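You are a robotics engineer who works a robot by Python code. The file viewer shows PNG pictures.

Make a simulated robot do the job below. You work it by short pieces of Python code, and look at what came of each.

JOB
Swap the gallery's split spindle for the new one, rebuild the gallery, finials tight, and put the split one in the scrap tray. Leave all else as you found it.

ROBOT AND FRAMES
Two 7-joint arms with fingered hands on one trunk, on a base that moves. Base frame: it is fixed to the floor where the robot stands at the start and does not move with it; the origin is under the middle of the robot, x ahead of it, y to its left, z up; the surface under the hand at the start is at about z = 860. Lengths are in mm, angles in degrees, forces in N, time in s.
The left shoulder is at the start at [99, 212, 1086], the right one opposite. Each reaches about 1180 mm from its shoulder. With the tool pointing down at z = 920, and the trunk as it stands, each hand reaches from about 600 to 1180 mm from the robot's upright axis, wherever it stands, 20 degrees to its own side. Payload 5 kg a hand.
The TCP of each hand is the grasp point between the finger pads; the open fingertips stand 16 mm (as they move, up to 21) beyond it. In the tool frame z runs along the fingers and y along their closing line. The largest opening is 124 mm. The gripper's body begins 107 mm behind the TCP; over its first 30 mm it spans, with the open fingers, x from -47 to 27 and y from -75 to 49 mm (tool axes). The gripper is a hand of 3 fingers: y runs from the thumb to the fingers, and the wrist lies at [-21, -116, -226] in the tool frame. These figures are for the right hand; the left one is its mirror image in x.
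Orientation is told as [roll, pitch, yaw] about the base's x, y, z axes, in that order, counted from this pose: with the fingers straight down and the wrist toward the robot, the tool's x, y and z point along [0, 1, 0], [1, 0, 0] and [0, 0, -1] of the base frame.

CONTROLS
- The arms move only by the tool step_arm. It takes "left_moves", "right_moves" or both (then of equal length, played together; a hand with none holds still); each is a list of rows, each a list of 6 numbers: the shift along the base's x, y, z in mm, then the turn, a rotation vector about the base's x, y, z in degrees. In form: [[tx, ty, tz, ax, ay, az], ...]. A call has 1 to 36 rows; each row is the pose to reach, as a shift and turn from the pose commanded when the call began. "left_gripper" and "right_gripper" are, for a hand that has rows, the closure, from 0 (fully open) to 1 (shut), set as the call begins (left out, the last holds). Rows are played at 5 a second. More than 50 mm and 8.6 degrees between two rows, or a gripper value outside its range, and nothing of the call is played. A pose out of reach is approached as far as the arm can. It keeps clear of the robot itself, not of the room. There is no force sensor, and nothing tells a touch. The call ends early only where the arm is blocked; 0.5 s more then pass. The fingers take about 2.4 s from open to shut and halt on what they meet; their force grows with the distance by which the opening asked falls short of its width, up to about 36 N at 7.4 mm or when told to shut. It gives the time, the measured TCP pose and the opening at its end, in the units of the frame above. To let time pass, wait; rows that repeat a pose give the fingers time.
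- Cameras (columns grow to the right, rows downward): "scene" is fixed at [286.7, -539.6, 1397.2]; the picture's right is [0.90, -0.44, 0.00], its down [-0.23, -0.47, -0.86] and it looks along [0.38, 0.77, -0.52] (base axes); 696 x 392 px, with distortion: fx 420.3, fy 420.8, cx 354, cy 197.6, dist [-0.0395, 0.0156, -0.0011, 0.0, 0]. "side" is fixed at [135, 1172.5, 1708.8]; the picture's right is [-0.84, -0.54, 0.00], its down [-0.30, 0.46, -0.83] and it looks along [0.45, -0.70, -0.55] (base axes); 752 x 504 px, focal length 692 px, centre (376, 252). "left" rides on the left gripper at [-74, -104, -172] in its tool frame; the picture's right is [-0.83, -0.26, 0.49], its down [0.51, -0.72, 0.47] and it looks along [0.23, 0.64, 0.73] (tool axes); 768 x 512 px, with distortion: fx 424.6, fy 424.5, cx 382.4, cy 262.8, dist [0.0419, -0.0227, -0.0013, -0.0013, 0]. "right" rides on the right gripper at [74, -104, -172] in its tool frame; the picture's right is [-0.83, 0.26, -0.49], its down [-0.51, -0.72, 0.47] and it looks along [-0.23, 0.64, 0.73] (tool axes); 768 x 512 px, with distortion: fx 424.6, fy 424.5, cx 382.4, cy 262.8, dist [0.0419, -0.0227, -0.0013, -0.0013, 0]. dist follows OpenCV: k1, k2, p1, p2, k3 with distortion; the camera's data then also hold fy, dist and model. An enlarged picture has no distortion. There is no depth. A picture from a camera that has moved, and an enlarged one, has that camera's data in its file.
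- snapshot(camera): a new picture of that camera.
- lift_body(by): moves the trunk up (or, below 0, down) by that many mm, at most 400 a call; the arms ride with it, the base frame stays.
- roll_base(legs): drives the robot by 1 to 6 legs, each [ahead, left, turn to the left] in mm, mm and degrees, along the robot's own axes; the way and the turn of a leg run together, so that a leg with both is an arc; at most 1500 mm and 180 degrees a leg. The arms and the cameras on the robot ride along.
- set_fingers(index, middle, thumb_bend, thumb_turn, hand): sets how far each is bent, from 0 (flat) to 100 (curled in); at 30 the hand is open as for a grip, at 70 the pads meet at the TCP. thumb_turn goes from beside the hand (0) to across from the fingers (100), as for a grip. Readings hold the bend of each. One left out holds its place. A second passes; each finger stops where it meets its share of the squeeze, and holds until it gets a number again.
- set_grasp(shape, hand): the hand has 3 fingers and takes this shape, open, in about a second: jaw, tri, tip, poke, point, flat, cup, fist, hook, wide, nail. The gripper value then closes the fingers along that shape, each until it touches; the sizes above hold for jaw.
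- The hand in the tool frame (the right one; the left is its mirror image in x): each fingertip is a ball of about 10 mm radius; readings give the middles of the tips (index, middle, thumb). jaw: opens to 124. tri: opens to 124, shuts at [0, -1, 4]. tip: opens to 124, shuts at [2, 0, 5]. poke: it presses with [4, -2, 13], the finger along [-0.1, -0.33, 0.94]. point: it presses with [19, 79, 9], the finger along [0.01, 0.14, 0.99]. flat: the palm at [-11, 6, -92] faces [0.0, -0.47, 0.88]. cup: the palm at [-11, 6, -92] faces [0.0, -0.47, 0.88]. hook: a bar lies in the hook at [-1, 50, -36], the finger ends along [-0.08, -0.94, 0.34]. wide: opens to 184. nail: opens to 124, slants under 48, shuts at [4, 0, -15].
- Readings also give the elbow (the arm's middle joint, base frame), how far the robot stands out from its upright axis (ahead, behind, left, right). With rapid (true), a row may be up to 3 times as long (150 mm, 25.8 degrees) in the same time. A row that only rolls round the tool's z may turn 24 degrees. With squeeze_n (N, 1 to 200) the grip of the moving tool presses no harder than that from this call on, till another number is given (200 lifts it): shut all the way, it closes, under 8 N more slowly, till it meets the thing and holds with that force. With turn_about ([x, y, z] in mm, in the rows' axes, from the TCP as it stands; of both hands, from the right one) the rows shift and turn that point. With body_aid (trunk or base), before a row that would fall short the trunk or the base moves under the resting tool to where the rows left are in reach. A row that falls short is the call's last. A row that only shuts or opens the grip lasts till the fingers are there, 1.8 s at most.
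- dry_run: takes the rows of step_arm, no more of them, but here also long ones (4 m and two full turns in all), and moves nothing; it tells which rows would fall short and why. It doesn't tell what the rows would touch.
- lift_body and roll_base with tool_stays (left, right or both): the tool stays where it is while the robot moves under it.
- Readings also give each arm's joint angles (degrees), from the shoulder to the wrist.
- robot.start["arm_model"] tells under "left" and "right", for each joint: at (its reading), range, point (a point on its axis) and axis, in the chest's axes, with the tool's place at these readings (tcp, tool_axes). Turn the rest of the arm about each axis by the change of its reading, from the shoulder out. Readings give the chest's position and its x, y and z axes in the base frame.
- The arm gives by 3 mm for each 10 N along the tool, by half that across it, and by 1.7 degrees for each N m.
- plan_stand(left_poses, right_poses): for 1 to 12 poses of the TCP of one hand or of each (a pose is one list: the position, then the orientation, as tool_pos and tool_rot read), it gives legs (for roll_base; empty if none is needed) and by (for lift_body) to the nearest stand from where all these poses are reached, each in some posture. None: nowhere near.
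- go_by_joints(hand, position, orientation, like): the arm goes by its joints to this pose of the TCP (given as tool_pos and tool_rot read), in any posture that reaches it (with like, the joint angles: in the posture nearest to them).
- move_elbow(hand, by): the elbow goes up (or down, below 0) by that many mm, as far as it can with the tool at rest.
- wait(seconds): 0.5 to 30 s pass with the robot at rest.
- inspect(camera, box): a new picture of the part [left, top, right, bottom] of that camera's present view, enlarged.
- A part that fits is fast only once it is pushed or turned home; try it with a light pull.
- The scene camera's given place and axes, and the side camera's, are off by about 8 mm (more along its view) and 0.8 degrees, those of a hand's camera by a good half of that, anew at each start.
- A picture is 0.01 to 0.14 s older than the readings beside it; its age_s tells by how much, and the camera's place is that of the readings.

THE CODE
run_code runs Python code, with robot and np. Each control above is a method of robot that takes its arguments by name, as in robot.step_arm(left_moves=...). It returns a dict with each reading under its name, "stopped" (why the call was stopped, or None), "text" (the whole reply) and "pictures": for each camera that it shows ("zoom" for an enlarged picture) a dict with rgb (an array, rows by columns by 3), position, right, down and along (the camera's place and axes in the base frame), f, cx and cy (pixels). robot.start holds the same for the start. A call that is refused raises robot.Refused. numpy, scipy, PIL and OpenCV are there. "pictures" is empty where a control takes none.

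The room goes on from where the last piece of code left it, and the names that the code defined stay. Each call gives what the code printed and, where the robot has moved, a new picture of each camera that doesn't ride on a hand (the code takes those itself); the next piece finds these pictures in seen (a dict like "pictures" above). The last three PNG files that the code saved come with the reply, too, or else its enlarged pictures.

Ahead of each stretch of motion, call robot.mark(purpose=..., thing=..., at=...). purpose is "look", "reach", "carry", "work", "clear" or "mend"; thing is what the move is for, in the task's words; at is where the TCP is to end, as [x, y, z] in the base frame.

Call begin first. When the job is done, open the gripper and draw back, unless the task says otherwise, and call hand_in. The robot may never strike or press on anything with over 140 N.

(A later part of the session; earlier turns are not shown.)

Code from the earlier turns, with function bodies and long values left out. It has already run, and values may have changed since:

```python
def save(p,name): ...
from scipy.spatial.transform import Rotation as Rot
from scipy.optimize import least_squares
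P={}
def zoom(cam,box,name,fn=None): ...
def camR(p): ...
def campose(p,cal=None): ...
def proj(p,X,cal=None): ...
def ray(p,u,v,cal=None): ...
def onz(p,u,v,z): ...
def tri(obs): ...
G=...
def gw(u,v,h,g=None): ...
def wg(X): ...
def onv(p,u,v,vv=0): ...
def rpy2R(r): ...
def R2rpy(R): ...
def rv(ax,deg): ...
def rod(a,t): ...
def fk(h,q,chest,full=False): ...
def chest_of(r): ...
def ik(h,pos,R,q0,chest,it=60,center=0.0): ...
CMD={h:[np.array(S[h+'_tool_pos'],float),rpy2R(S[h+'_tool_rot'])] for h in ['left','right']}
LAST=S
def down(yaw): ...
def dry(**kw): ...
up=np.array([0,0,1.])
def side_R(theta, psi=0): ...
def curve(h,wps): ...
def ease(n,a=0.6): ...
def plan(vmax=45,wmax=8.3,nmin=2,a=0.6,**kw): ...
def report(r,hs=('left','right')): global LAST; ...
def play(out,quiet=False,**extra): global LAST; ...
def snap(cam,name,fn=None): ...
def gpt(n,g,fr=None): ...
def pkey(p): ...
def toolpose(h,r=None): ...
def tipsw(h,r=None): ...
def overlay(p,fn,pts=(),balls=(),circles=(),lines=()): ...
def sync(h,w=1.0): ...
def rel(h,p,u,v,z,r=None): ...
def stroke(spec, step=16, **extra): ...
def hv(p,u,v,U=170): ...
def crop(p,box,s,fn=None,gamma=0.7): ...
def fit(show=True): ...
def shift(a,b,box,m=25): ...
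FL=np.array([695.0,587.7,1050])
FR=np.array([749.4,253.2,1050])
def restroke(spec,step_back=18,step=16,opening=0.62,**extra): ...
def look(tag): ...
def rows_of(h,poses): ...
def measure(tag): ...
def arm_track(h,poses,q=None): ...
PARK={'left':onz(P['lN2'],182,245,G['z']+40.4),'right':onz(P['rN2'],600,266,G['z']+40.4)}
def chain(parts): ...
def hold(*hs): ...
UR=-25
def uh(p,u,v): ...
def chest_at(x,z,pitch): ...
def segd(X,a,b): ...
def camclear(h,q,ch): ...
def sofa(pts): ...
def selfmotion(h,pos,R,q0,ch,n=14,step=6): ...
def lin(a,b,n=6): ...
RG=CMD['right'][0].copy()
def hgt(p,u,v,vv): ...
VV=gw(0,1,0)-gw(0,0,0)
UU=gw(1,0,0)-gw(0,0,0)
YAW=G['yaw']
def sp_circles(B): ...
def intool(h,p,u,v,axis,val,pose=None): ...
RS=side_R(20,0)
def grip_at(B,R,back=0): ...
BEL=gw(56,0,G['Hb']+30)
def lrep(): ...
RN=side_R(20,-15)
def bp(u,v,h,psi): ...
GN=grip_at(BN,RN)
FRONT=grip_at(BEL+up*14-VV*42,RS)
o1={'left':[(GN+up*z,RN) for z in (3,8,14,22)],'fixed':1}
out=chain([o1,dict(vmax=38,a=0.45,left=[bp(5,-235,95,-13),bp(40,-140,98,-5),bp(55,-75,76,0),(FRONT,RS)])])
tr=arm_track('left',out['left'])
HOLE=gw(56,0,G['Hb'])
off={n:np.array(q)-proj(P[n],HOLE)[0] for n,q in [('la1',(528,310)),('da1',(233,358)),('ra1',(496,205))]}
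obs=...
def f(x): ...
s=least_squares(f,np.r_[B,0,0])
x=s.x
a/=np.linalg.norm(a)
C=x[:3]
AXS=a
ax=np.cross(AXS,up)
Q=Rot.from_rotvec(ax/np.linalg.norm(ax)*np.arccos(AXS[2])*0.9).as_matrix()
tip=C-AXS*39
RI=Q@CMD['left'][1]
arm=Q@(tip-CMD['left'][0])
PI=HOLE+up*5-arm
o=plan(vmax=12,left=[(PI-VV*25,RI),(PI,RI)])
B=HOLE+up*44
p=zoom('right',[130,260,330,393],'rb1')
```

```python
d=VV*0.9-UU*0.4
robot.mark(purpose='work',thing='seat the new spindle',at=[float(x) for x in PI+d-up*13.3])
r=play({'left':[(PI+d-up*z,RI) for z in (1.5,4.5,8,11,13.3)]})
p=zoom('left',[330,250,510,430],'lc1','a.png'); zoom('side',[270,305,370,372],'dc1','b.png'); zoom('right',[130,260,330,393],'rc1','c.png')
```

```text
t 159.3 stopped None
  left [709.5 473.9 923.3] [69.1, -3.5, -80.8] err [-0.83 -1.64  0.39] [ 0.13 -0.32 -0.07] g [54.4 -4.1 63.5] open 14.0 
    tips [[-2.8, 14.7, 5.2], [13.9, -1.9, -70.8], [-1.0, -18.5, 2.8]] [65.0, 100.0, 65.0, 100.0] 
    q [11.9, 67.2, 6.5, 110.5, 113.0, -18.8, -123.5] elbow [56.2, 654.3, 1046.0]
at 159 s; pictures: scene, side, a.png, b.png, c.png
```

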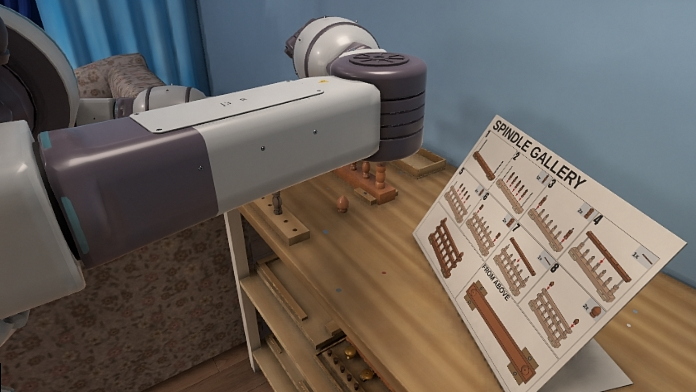

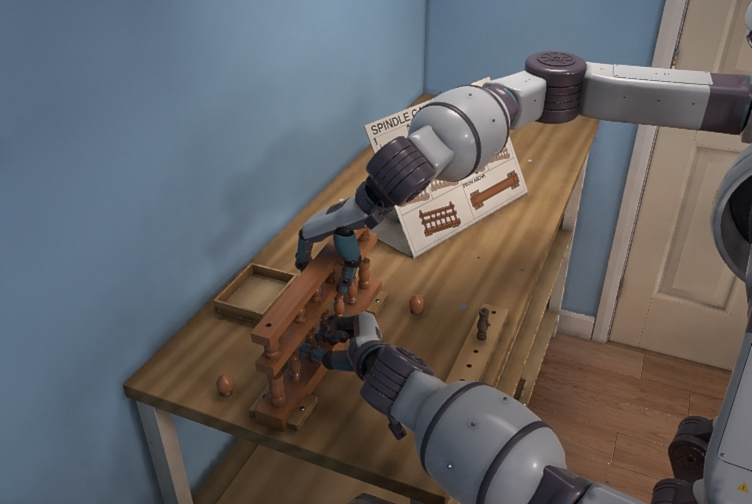

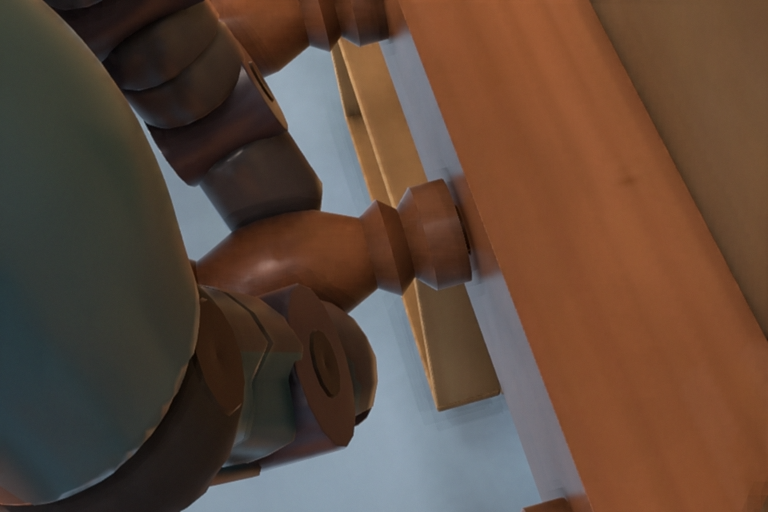

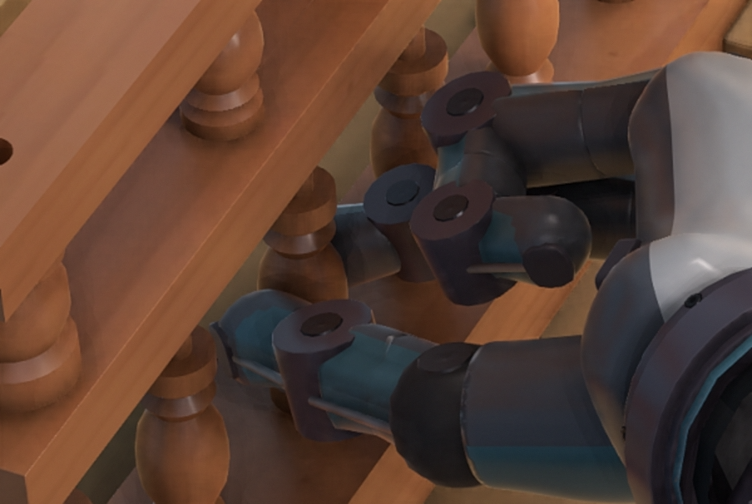

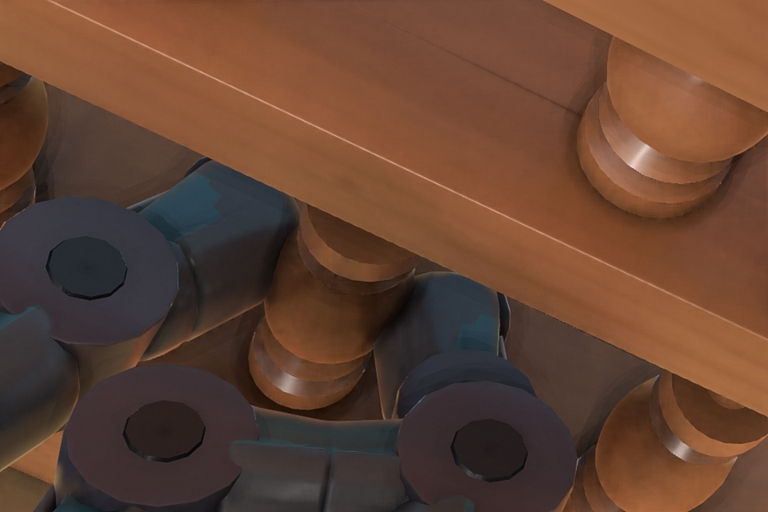

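```python
c=CMD['left'][0]-up*1.3
r=play({'left':[(c,RI)]},quiet=True)
robot.mark(purpose='clear',thing='the new spindle',at=[float(x) for x in gw(110,-120,125)])
out=chain([hold('left'),dict(vmax=28,a=0.7,left=[(c-RS[:,2]*25,RI),(c-RS[:,2]*55,RS),(gw(110,-120,125),side_R(33,-8))])])
r=play(out,left_gripper=0.76); lrep()
p=zoom('left',[330,190,640,512],'ld1'); overlay(p,'a.png',pts=[gw(u,0,G['Hb']+70) for u in (112,56,0,-56,-112)])
p=zoom('side',[230,290,410,410],'dd1','b.png'); snap('right','rd','c.png')
```

```text
t 163.2 stopped None
  left [585.5 510.4 986.3] [57.4, 0.1, -89.0] err [-0.66  0.26  1.54] [ 0.11 -0.4  -0.25] g [ 110.4 -120.6  126.5] open 28.7 
    tips [[-2.4, 25.0, 5.8], [11.8, -4.9, -57.3], [-0.2, -26.6, 4.4]] [59.0, 93.0, 60.0, 100.0] 
    q [-16.0, 64.4, 45.1, 117.6, 115.8, -45.1, -117.2] elbow [-35.5, 653.4, 1080.1]
  left elbow [ 353. -710.  224.] sofa 87 chest [55.9, 0.5, 1243.0]
at 163 s; pictures: scene, side, a.png, b.png, c.png
```

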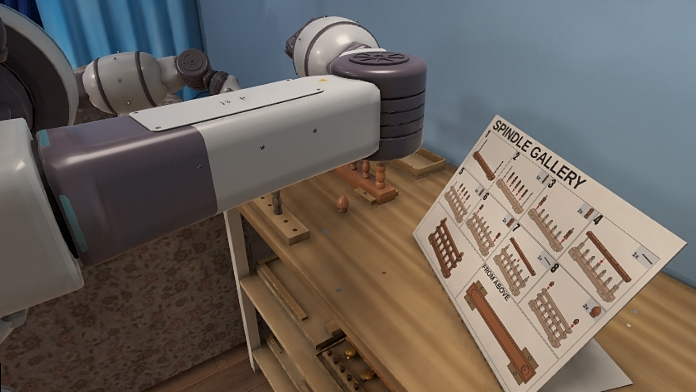

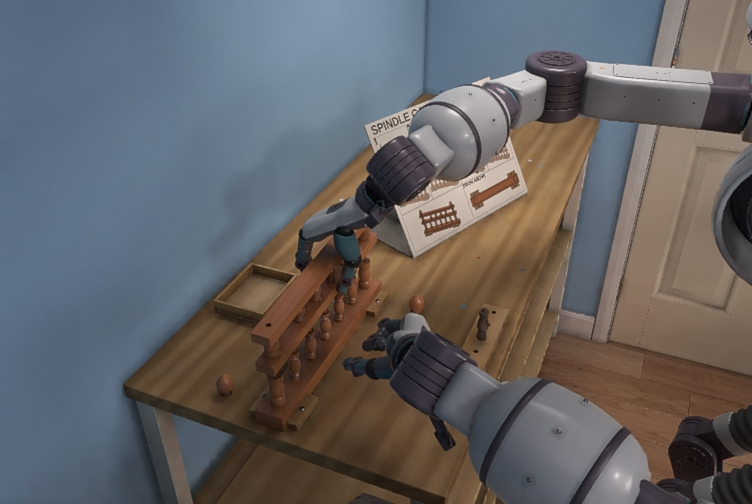

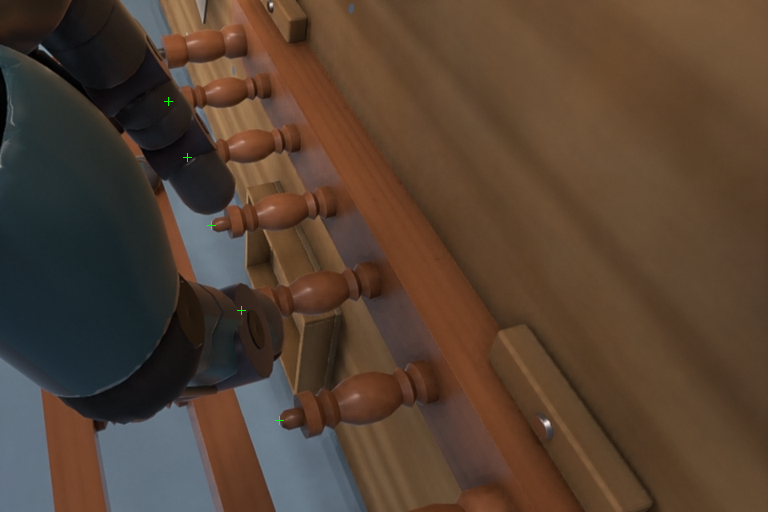

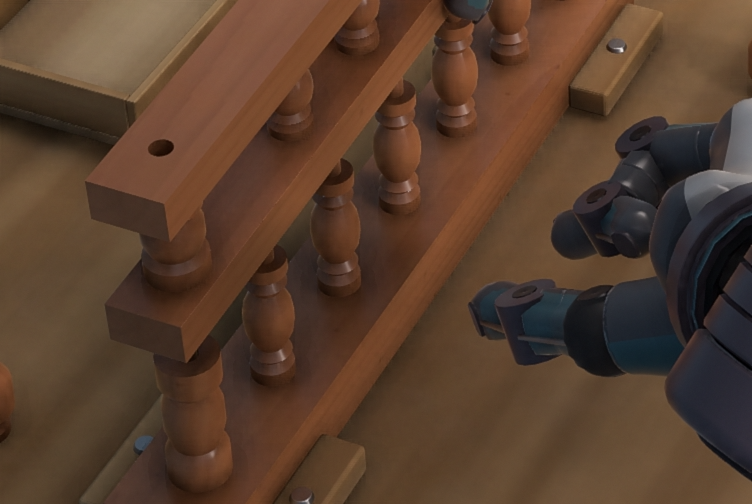

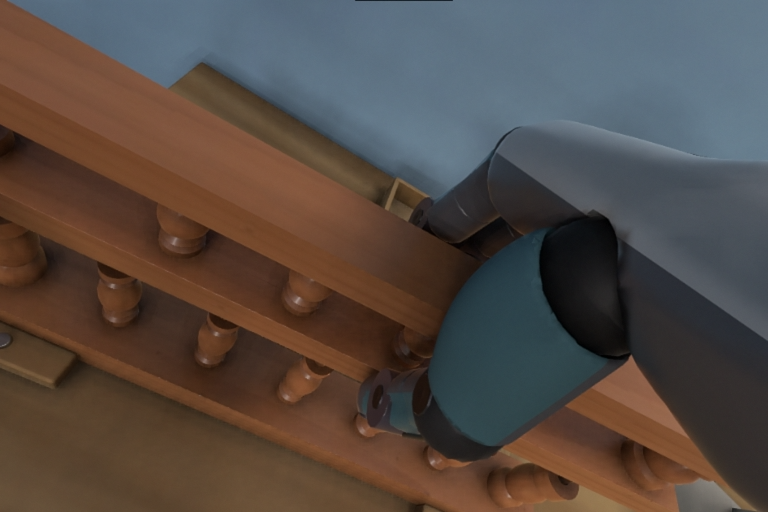

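```python
zoom('side',[330,200,420,300],'dd2'); print('R end shift',shift('dT2','dd2',(350,160,400,230)),'L end',hgt('dd1',181,328,-15.8))
robot.mark(purpose='work',thing='lower the mid rail onto the spindles',at=[float(x) for x in RG])
o=plan(vmax=4.5,right=[(RG+up*27,rv(VV,4.0)@down(YAW)),(RG+up*14,rv(VV,3.6)@down(YAW))]); r=play(o)
p=zoom('left',[330,190,640,512],'le1','a.png'); p=zoom('side',[230,290,410,410],'de1','b.png'); zoom('side',[330,200,420,300],'de2','c.png')
```

```text
R end shift (-0.9, -2.1, 0.88) L end [193.88 -15.8  129.18]
t 164.8 stopped None
  right [726.7 396.4 977.5] [3.9, 0.0, 9.2] err [0.39 0.24 0.33] [ 0.3   0.05 -0.05] g [-24.9   0.4 117.7] open 24.4 
    tips [[12.6, 21.6, 5.0], [-11.8, 21.8, 4.7], [1.3, -23.8, 2.9]] [62.0, 62.0, 61.0, 100.0] 
    q [116.5, -10.0, -92.4, 74.3, 53.7, -76.1, 81.6] elbow [538.4, -92.9, 1220.4]
at 165 s; pictures: scene, side, a.png, b.png, c.png
```

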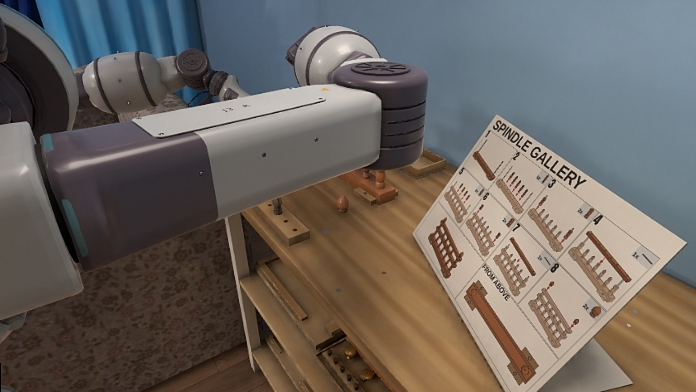

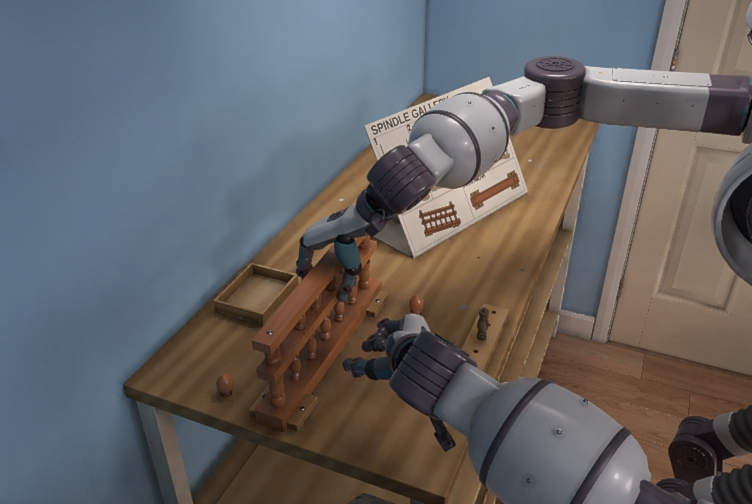

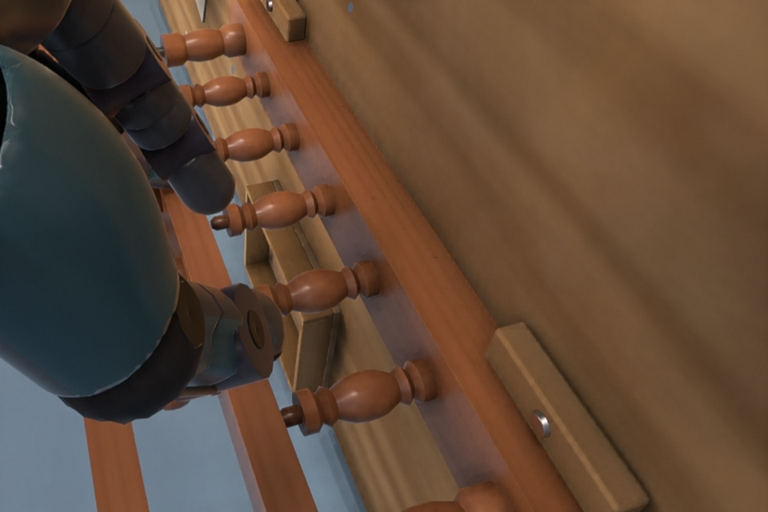

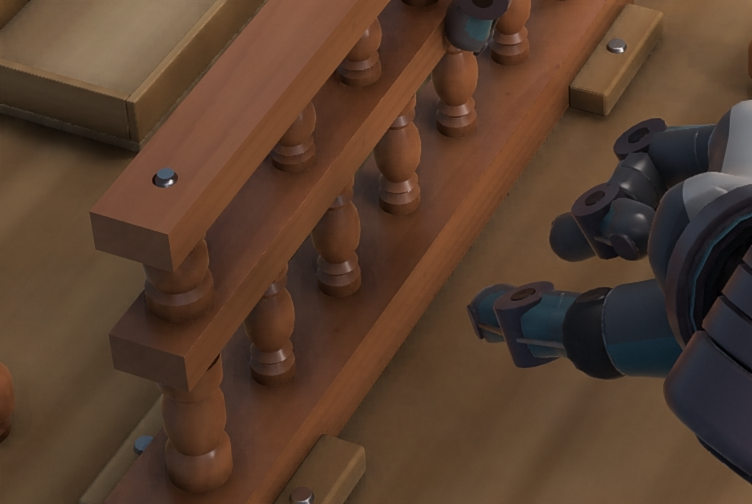

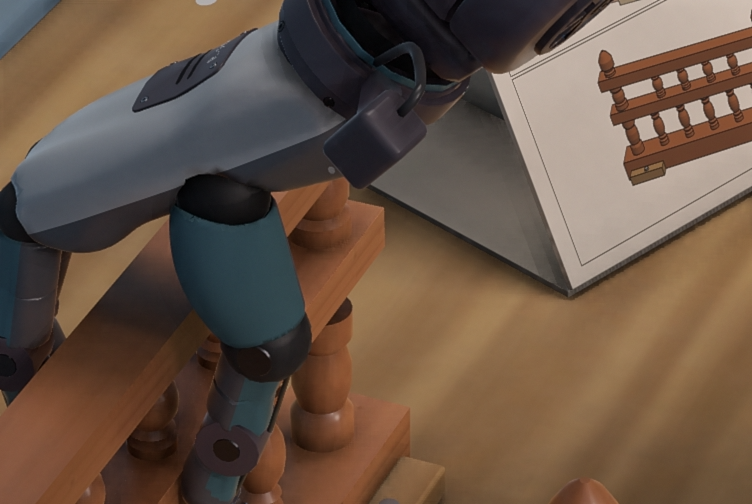

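```python
print('L',hgt('de1',184,359,-15.8),'R',hgt('de2',384,208,-15.8))
o=plan(vmax=3,right=[(RG+up*8,rv(VV,3.6)@down(YAW)),(RG-up*0.5,rv(VV,1.8)@down(YAW))]); r=play(o)
def railpts(): return [gpt(n,G) for n in ['mid L tf','mid L bf','mid R tf','mid R bf','top L tf','top L bf','top R tf','top R bf']]
p=zoom('left',[330,190,640,512],'lf1','a.png'); p=zoom('side',[230,290,410,410],'df1'); overlay(p,'b.png',pts=railpts()); p=zoom('side',[330,200,420,300],'df2'); overlay(p,'c.png',pts=railpts())
```

```text
L [194.27 -15.8  114.39] R [-196.18  -15.8   123.38]
t 166.6 stopped None
  right [726.2 396.8 964.9] [2.1, -0.1, 9.6] err [-0.11  0.64  2.23] [ 0.31 -0.05  0.35] g [-24.4   0.  105.1] open 24.4 
    tips [[12.6, 21.6, 5.0], [-12.8, 20.9, 5.0], [1.3, -23.8, 2.9]] [62.0, 62.0, 61.0, 100.0] 
    q [114.6, -10.7, -91.4, 73.4, 51.3, -77.8, 79.8] elbow [534.9, -86.9, 1206.6]
at 167 s; pictures: scene, side, a.png, b.png, c.png
```

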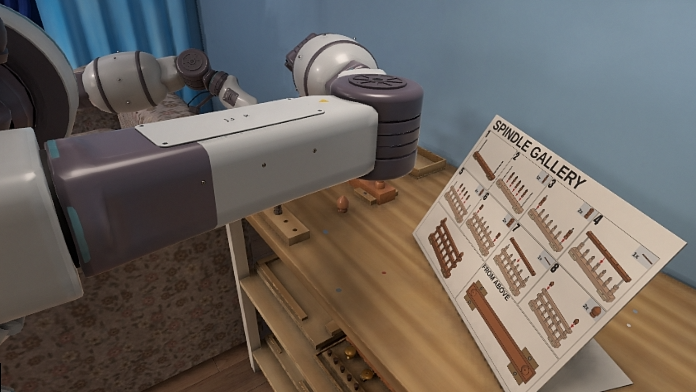

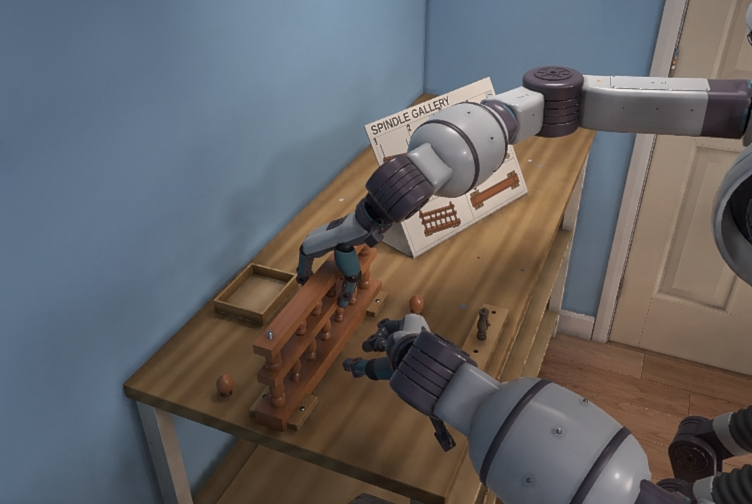

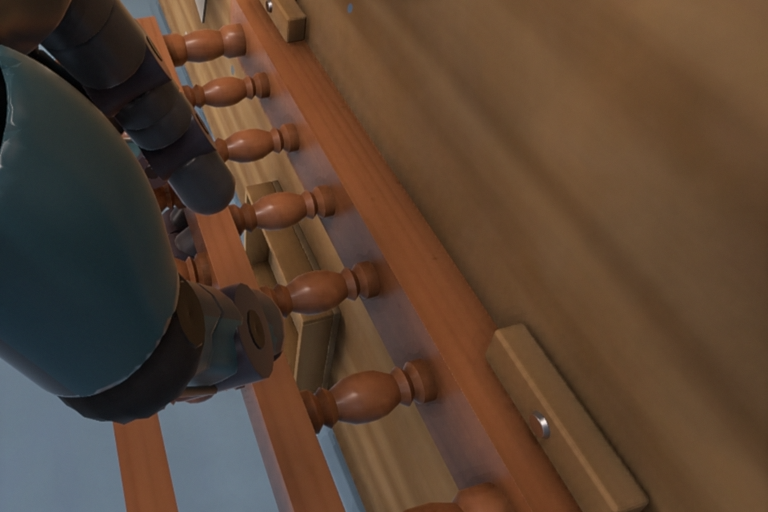

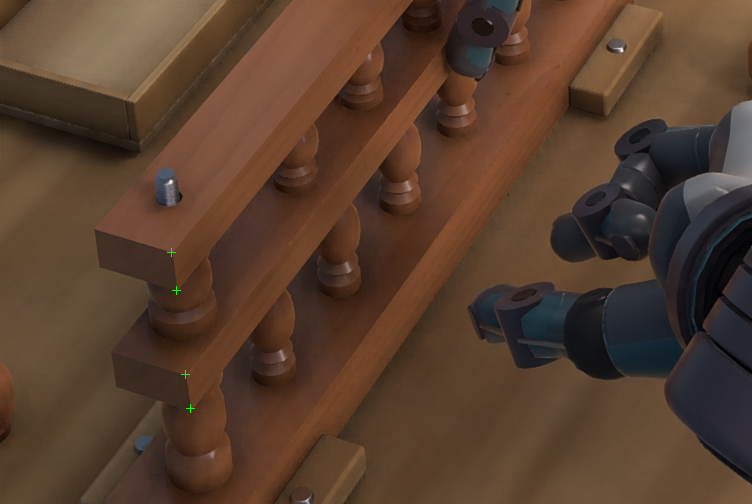

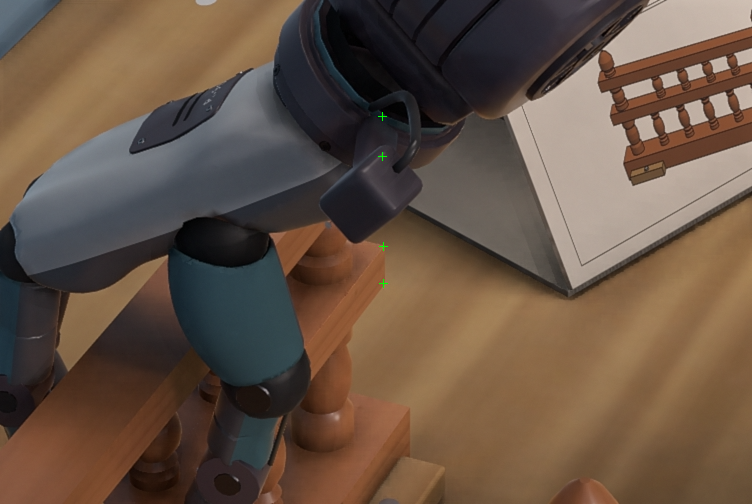

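```python
p=zoom('side',[195,360,255,405],'dg1'); overlay(p,'a.png',circles=[(np.r_[PARK['left'][:2],G['z']+h],r) for h,r in [(0,10.5),(14,14),(26,14),(40.4,2)]])
p=zoom('scene',[322,188,362,220],'sg1'); overlay(p,'b.png',circles=[(np.r_[PARK['right'][:2],G['z']+h],r) for h,r in [(0,10.5),(14,14),(26,14),(40.4,2)]])
QL=np.r_[PARK['left'][:2],G['z']+24.5]; QR=np.r_[PARK['right'][:2],G['z']+24.5]; print(wg(QL),wg(QR))
gl=wg(QL); gr=wg(QR)
out=chain([hold('left','right'),dict(a=0.35,vmax=40,left=[(gw(140,-112,200),side_R(65,8)),(gw(160,-60,235),down(-35)),(gw(162,30,235),down(35)),(gw(gl[0],gl[1]-6,200),down(88)),(QL+up*95,down(108)),(QL+up*40,down(110))],
 right=[(gw(UR,0,150),rv(VV,1)@down(YAW)),(gw(UR,0,200),down(YAW)),(gw(-60,-30,225),down(25)),(gw(-140,-95,200),down(70)),(gw(gr[0],gr[1],140),down(105)),(QR+up*75,down(122)),(QR+up*40,down(125))])])
def caps(h,q,pts,pose):
    p_,R=pose; s=-1 if h=='left' else 1
    return [(pts[2],pts[3],60),(pts[3],pts[4],70),(pts[4],pts[5],70),(pts[5],p_+R@[0,-20,-110],55),(p_+R@[0,0,-90],p_+R@[0,0,-20],55),(p_+R@[74*s,-104,-172],p_+R@[74*s,-104,-173],32)]
def armgap(cl,cr):
    m=1e9
    for a,b,r1 in cl:
        for c,d,r2 in cr:
            m=min(m,min(segd(a+t*(b-a),c,d)[0] for t in np.linspace(0,1,7))-r1-r2)
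    return m
def check(out,every=2):
    tr={h:arm_track(h,out[h]) if h in out else None for h in ('left','right')}; n=len(next(iter(out.values())))
    for i in list(range(0,n,every))+[n-1]:
        cs={}; s=f'{i:2d}'
        for h in tr:
            if tr[h] is None: q=np.array(LAST[h+'_joint angles']); pts=fk(h,q,chest_of(LAST),True)[2]; pose=CMD[h]; e=0
            else: q,e,pts=tr[h][i]; pose=out[h][i]; s+=f' | {h[0]} {wg(pose[0]).round(0)} q{q.round(0)} e{e:.0f} elb{wg(pts[3]).round(0)} cam{camclear(h,q,chest_of(LAST))[0]:.0f}'
            cs[h]=caps(h,q,pts,pose)
            if h=='left': s+=f' sofa{sofa(pts):.0f}'
        print(s,'gap',round(armgap(cs['left'],cs['right'])))
check(out,3); print(len(out['left'])); dry(**{h:out[h][:36] for h in out})
```

```text
[160.72 107.64  24.5 ] [-167.65 -111.22   24.5 ]
 0 | l [ 110. -120.  125.] q[ -17.   65.   45.  118.  116.  -45. -117.] e0 elb[ 354. -708.  227.] cam109 sofa90 | r [-25.   0. 103.] q[115. -11. -92.  73.  51. -78.  80.] e0 elb[-470. -265.  344.] cam110 gap 68
 3 | l [ 124. -117.  163.] q[-22.  72.  55. 117. 112. -51. -94.] e0 elb[ 369. -676.  278.] cam102 sofa142 | r [-25.  -0. 152.] q[118. -11. -89.  73.  54. -81.  78.] e0 elb[-467. -265.  372.] cam110 gap 60
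 6 | l [ 138. -113.  197.] q[-23.  80.  61. 111. 111. -62. -74.] e0 elb[ 373. -627.  325.] cam90 sofa188 | r [-26.  -1. 205.] q[121. -11. -87.  73.  57. -83.  74.] e0 elb[-467. -266.  401.] cam110 gap 55
 9 | l [151. -97. 220.] q[-23.  84.  62. 106. 110. -65. -53.] e0 elb[ 371. -597.  350.] cam92 sofa213 | r [-56. -27. 225.] q[121.  -4. -85.  82.  60. -79.  65.] e0 elb[-526. -263.  406.] cam110 gap 93
12 | l [159. -66. 234.] q[-24.  90.  62.  99. 109. -66. -32.] e0 elb[ 364. -559.  381.] cam101 sofa244 | r [-83. -50. 223.] q[120.   2. -83.  89.  63. -74.  54.] e0 elb[-578. -266.  395.] cam110 gap 132
15 | l [162. -36. 235.] q[-24.  92.  62. 101.  95. -62.  -3.] e0 elb[ 361. -549.  388.] cam110 sofa251 | r [-111.  -73.  215.] q[118.   7. -82.  94.  68. -68.  39.] e0 elb[-623. -273.  380.] cam110 gap 165
18 | l [162.  -4. 235.] q[-25.  96.  61. 103.  77. -64.  30.] e0 elb[ 353. -525.  405.] cam110 sofa268 | r [-134.  -91.  204.] q[116.  11. -81.  96.  76. -64.  22.] e0 elb[-655. -281.  362.] cam110 gap 163
21 | l [162.  28. 235.] q[-26. 103.  59. 101.  67. -72.  60.] e0 elb[ 333. -481.  436.] cam110 sofa299 | r [-150. -101.  189.] q[113.  13. -79.  96.  85. -63.   3.] e0 elb[-670. -287.  341.] cam110 gap 161
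24 | l [162.  64. 229.] q[-30. 112.  58.  95.  65. -82.  83.] e0 elb[ 296. -422.  467.] cam110 sofa333 | r [-163. -109.  165.] q[110.  14. -78.  93.  93. -64. -16.] e0 elb[-674. -291.  317.] cam108 gap 205
27 | l [161.  94. 211.] q[-34. 121.  57.  85.  68. -90. 101.] e0 elb[ 249. -365.  481.] cam110 sofa353 | r [-168. -111.  140.] q[108.  12. -78.  89.  99. -68. -32.] e0 elb[-663. -290.  295.] cam100 gap 215
30 | l [161. 105. 172.] q[-40. 127.  57.  76.  73. -96. 116.] e0 elb[ 212. -324.  470.] cam110 sofa347 | r [-168. -111.  117.] q[106.  10. -77.  85. 103. -73. -46.] e0 elb[-645. -288.  280.] cam88 gap 211
33 | l [161. 108.  92.] q[-48. 130.  57.  70.  77. -95. 127.] e0 elb[ 187. -296.  435.] cam110 sofa311 | r [-168. -111.   82.] q[104.   9. -78.  81. 105. -75. -56.] e0 elb[-631. -288.  262.] cam79 gap 202
34 | l [161. 108.  64.] q[-50. 131.  57.  69.  77. -94. 129.] e0 elb[ 183. -291.  423.] cam110 sofa298 | r [-168. -111.   64.] q[103.   8. -79.  80. 104. -75. -58.] e0 elb[-628. -290.  253.] cam78 gap 199
35
every row is in reach
left fingertips at the last pose, as now bent (base frame): [[796.0, 621.0, 920.0], [793.0, 588.0, 982.0], [811.0, 572.0, 921.0]]
right fingertips at the last pose, as now bent (base frame): [[616.0, 248.0, 920.0], [636.0, 263.0, 920.0], [652.0, 217.0, 922.0]]
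at 167 s; pictures: scene, side, a.png, b.png
```

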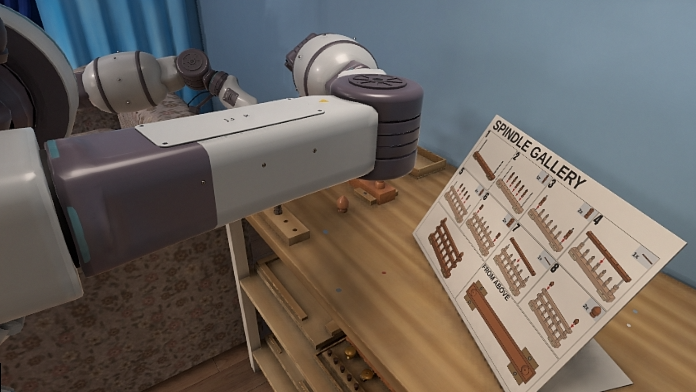

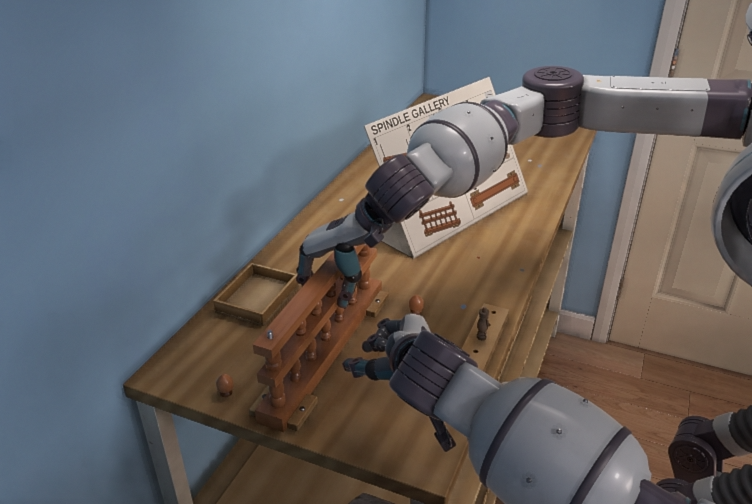

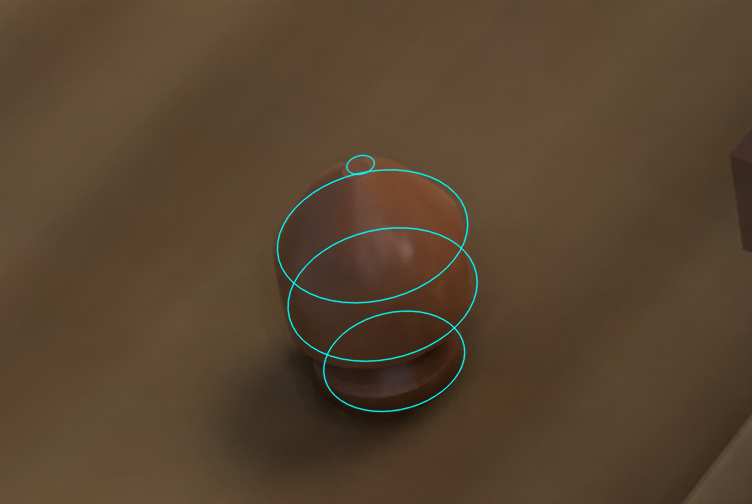

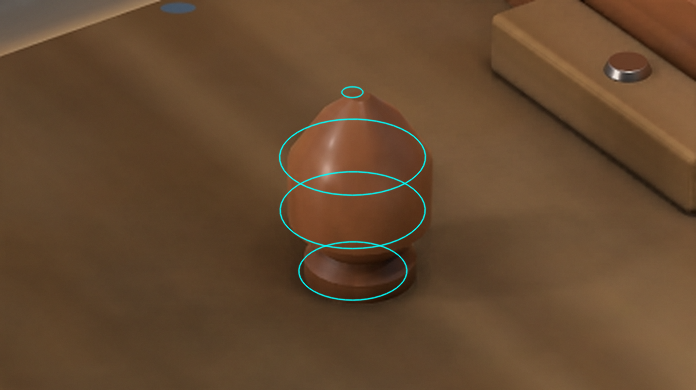

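```python
robot.mark(purpose='reach',thing='the two finials',at=[float(x) for x in QR])
r=robot.set_grasp(shape='tri',hand='left'); LAST=r
r=play(out,left_gripper=0.52,right_gripper=0.52); lrep()
p=zoom('left',[330,290,540,480],'lh1'); overlay(p,'a.png',circles=[(np.r_[PARK['left'][:2],G['z']+h],r) for h,r in [(26,14),(40.4,2)]])
p=zoom('right',[230,290,440,480],'rh1'); overlay(p,'b.png',circles=[(np.r_[PARK['right'][:2],G['z']+h],r) for h,r in [(26,14),(40.4,2)]])
p=zoom('side',[230,200,420,430],'dh1'); overlay(p,'c.png',pts=railpts())
```

```text
t 176.2 stopped None
  left [803.4 597.7 924.8] [0.1, 0.2, 109.9] err [0.72 0.9  0.54] [-0.22  0.03 -0.1 ] g [161.5 108.5  65. ] open 59.3 
    tips [[-12.3, 39.1, 5.0], [11.9, 39.4, 5.5], [-0.2, -41.0, 3.9]] [51.0, 51.0, 52.0, 100.0] 
    q [-50.9, 130.9, 57.5, 68.5, 76.8, -93.6, 128.4] elbow [404.3, 552.2, 1284.1]
  right [640.3 237.8 927.3] [0.3, -0.2, 125.2] err [0.84 0.29 3.04] [-0.01  0.36  0.2 ] g [-167.5 -110.3   67.5] open 57.6 
    tips [[12.7, 39.0, 5.3], [-11.9, 40.3, 4.9], [0.0, -41.4, 3.9]] [51.0, 51.0, 52.0, 100.0] 
    q [103.2, 8.3, -79.9, 79.7, 105.9, -74.5, -58.5] elbow [536.1, -244.1, 1124.8]
  left elbow [ 182. -291.  424.] sofa 299 chest [54.9, 0.4, 1245.0]
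at 176 s; pictures: scene, side, a.png, b.png, c.png
```

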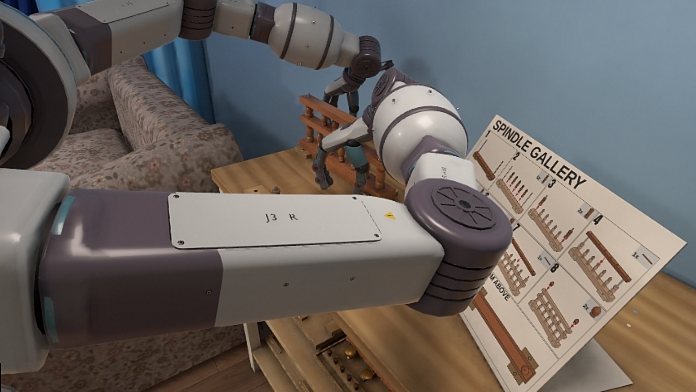

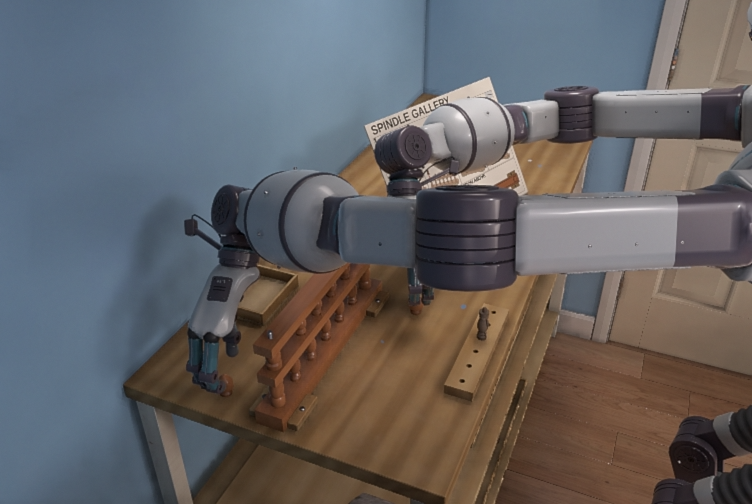

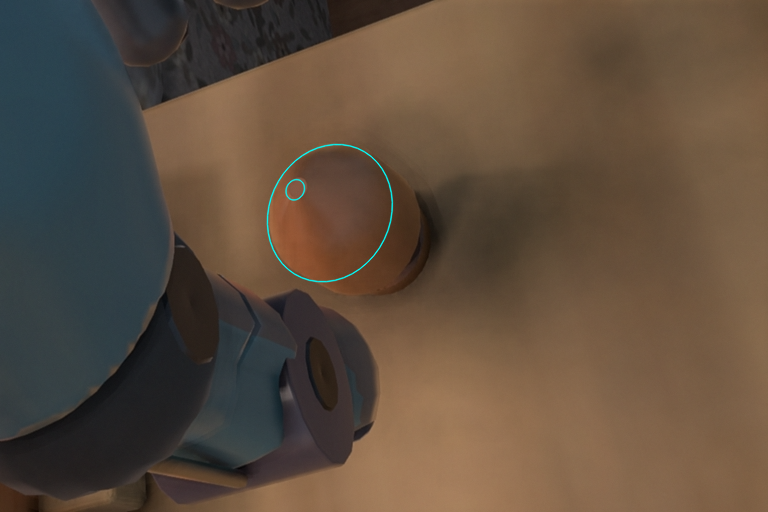

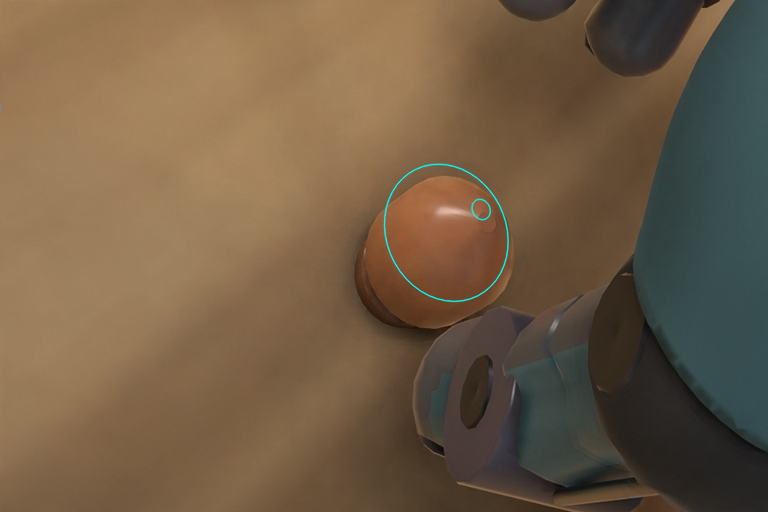

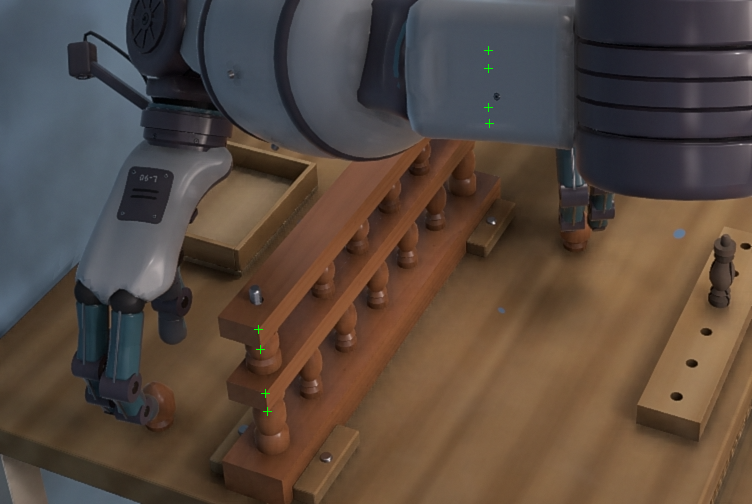

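```python
a=onz(P['rh1'],486,222,G['z']+40.4); b=onz(P['lh1'],296,190,G['z']+40.4); print(a,b,PARK)
QR=np.r_[(a[:2]*0.8+PARK['right'][:2]*0.2),G['z']+24.5]; QL=np.r_[b[:2],G['z']+24.5]
CMD['right'][0]+=np.array([0.5,0.2,2.0]); CMD['left'][0]+=np.array([0.4,0.3,0.5])
o=plan(vmax=16,left=[(QL,down(110))],right=[(QR,down(125))]); r=play(o,left_gripper=0.63,right_gripper=0.63)
zoom('left',[330,240,540,430],'li0'); zoom('right',[230,240,440,430],'ri0')
r=play({'left':[(QL,down(110))],'right':[(QR,down(125))]},left_gripper=1.0,right_gripper=1.0,squeeze_n=18)
zoom('left',[330,240,540,430],'li1','a.png'); zoom('right',[230,240,440,430],'ri1','b.png')
p=zoom('scene',[290,85,406,200],'si1'); overlay(p,'c.png',pts=railpts())
```

```text
[642.08 236.99 900.16] [802.96 596.61 900.16] {'left': array([802.68, 596.8 , 900.57]), 'right': array([639.46, 237.51, 900.57])}
t 178.0 stopped None
  left [801.5 595.9 885.3] [-0.1, 0.1, 109.7] err [-1.46 -0.71  1.04] [-0.06 -0.13 -0.3 ] g [160.  106.3  25.5] open 46.8 
    tips [[-12.3, 33.2, 4.8], [12.3, 33.2, 5.4], [0.7, -33.2, 3.0]] [55.0, 55.0, 55.0, 100.0] 
    q [-53.8, 131.7, 56.7, 67.6, 76.8, -90.6, 129.9] elbow [412.6, 548.4, 1263.1]
  right [639.  236.6 882.7] [0.1, -0.1, 125.0] err [-2.56 -0.5  -1.56] [0.02 0.14 0.  ] g [-168.5 -111.8   22.9] open 45.1 
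    tips [[11.6, 31.8, 5.0], [-11.5, 32.5, 4.6], [0.3, -33.4, 2.6]] [55.0, 55.0, 56.0, 100.0] 
    q [100.1, 8.0, -80.8, 78.3, 103.6, -73.2, -60.6] elbow [528.6, -244.1, 1096.8]
t 179.7 stopped None
  left [801.6 595.2 884.1] [-0.1, 0.1, 109.7] err [-1.36 -1.41 -0.16] [-0.06 -0.13 -0.3 ] g [159.3 106.3  24.3] open 22.2 
    tips [[-12.1, 18.7, 4.0], [12.8, 15.1, 4.7], [0.2, -25.9, 4.0]] [64.0, 67.0, 60.0, 100.0] 
    q [-53.8, 131.7, 56.7, 67.6, 76.8, -90.6, 129.9] elbow [412.6, 548.4, 1263.1]
  right [639.1 236.5 882.9] [0.1, -0.1, 125.0] err [-2.46 -0.6  -1.36] [0.02 0.14 0.  ] g [-168.6 -111.7   23.1] open 18.6 
    tips [[11.6, 19.4, 5.7], [-12.4, 19.6, 5.6], [0.3, -21.2, 3.3]] [64.0, 64.0, 64.0, 100.0] 
    q [100.1, 8.0, -80.7, 78.3, 103.6, -73.2, -60.6] elbow [528.6, -244.1, 1096.8]
at 180 s; pictures: scene, side, a.png, b.png, c.png
```

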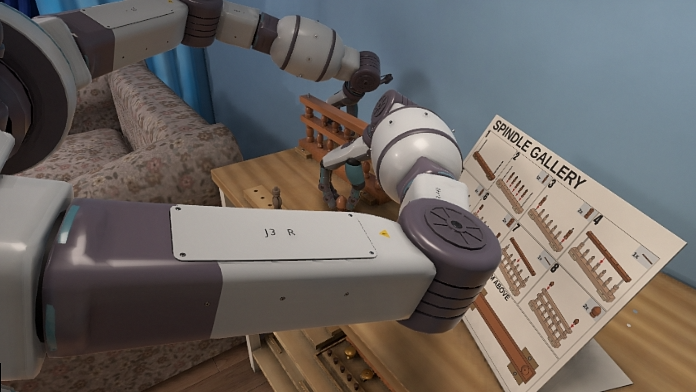

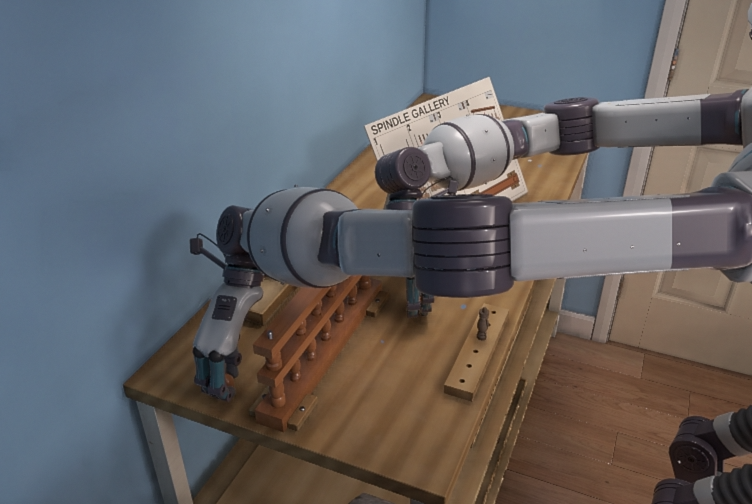

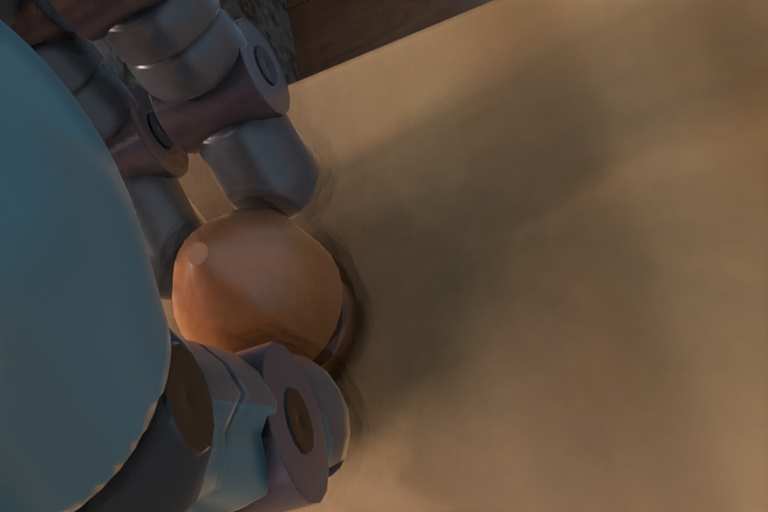

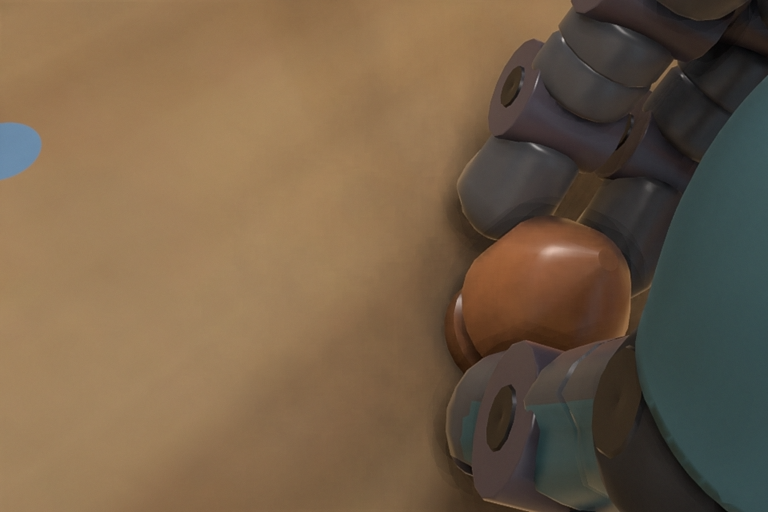

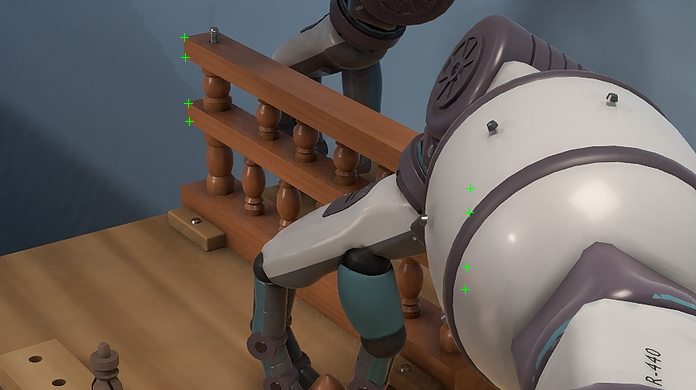

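```python
CMD['right'][0]-=np.array([1.2,0.3,0.7]); CMD['left'][0]-=np.array([0.7,0.5,0])
RODL=np.r_[FL[:2],G['z']+177]; RODR=np.r_[FR[:2],G['z']+177]
oL=np.array([-2.5,-3.5,24.5]); oR=np.array([0,0,23.2])
TL=RODL+up*6-down(110)@oL; TR=RODR+up*6-down(125)@oR
cl=CMD['left'][0].copy(); cr=CMD['right'][0].copy()
out=plan(vmax=36,a=0.8,left=[(cl+up*60,down(110)),(cl+up*165-VV*5,down(110)),(TL+up*20+VV*60,down(110)),(TL+up*14+VV*10,down(110)),(TL,down(110))],
 right=[(cr+up*60,down(125)),(cr+up*165+VV*5,down(125)),(TR+up*20-VV*60,down(125)),(TR+up*14-VV*10,down(125)),(TR,down(125))])
check(out,3)
rr=dry(left=out['left']+[(TL,down(y)) for y in range(90,-86,-20)],right=out['right']+[(TR,down(y)) for y in range(105,-56,-20)])
assert 'every row is in reach' in rr['text']
robot.mark(purpose='carry',thing='the two finials, onto their rods',at=[float(x) for x in TR-up*12])
r=play(out)
zoom('scene',[280,66,344,102],'sj1','a.png'); zoom('scene',[352,102,416,138],'sj2','b.png'); zoom('side',[240,305,300,345],'dj1','c.png')
```

```text
0 | l [160. 107.  32.] q[-53. 132.  57.  68.  77. -91. 130.] e0 elb[ 177. -286.  411.] cam110 sofa283 | r [-169. -110.   32.] q[101.   8. -81.  79. 104. -73. -60.] e0 elb[-627. -294.  242.] cam80 gap 200
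 3 | l [160. 107.  93.] q[-48. 131.  57.  70.  77. -95. 128.] e0 elb[ 185. -295.  438.] cam110 sofa314 | r [-169. -110.   92.] q[104.   8. -78.  80. 106. -76. -57.] e0 elb[-629. -287.  272.] cam78 gap 199
 6 | l [160. 102. 188.] q[ -41.  130.   58.   71.   78. -102.  125.] e0 elb[ 192. -309.  477.] cam110 sofa361 | r [-168. -106.  186.] q[110.   8. -75.  80. 110. -80. -54.] e0 elb[-625. -277.  322.] cam74 gap 193
 9 | l [173.  32. 226.] q[ -34.  121.   57.   85.   76. -108.  128.] e0 elb[ 247. -366.  489.] cam110 sofa362 | r [-170.  -35.  225.] q[114.   2. -73.  63. 112. -86. -62.] e0 elb[-576. -266.  356.] cam61 gap 147
12 | l [172.  -3. 208.] q[ -33.  117.   57.   92.   76. -109.  131.] e0 elb[ 269. -388.  478.] cam110 sofa348 | r [-170.   -0.  206.] q[114.  -2. -74.  54. 112. -88. -68.] e0 elb[-547. -264.  355.] cam55 gap 138
12 | l [172.  -3. 208.] q[ -33.  117.   57.   92.   76. -109.  131.] e0 elb[ 269. -388.  478.] cam110 sofa348 | r [-170.   -0.  206.] q[114.  -2. -74.  54. 112. -88. -68.] e0 elb[-547. -264.  355.] cam55 gap 138
every row is in reach
left fingertips at the last pose, as now bent (base frame): [[687.0, 568.0, 1063.0], [709.0, 580.0, 1063.0], [683.0, 614.0, 1063.0]]
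right fingertips at the last pose, as now bent (base frame): [[771.0, 245.0, 1061.0], [751.0, 231.0, 1061.0], [738.0, 271.0, 1062.0]]
t 182.8 stopped None
  left [ 690.6  591.1 1067. ] [0.2, -0.3, 109.8] err [-0.85  0.97 -0.26] [ 0.21  0.29 -0.2 ] g [173.1  -3.9 207.2] open 13.9 
    tips [[-12.8, 19.1, 5.7], [12.7, 10.9, 4.4], [0.0, -20.2, 3.6]] [63.0, 70.0, 64.0, 100.0] 
    q [-24.4, 120.5, 44.0, 91.8, 81.1, -103.5, 132.2] elbow [298.9, 610.0, 1376.3]
  right [ 749.8  252.5 1063.7] [0.2, -0.2, 125.3] err [ 0.4  -0.7  -2.26] [0.05 0.28 0.3 ] g [-170.6    0.1  203.9] open 18.6 
    tips [[13.4, 17.8, 4.0], [-12.4, 19.6, 5.6], [-0.3, -20.2, 2.9]] [65.0, 64.0, 64.0, 100.0] 
    q [115.2, -1.7, -75.8, 53.6, 114.4, -86.9, -68.9] elbow [550.9, -164.6, 1221.7]
at 183 s; pictures: scene, side, a.png, b.png, c.png
```

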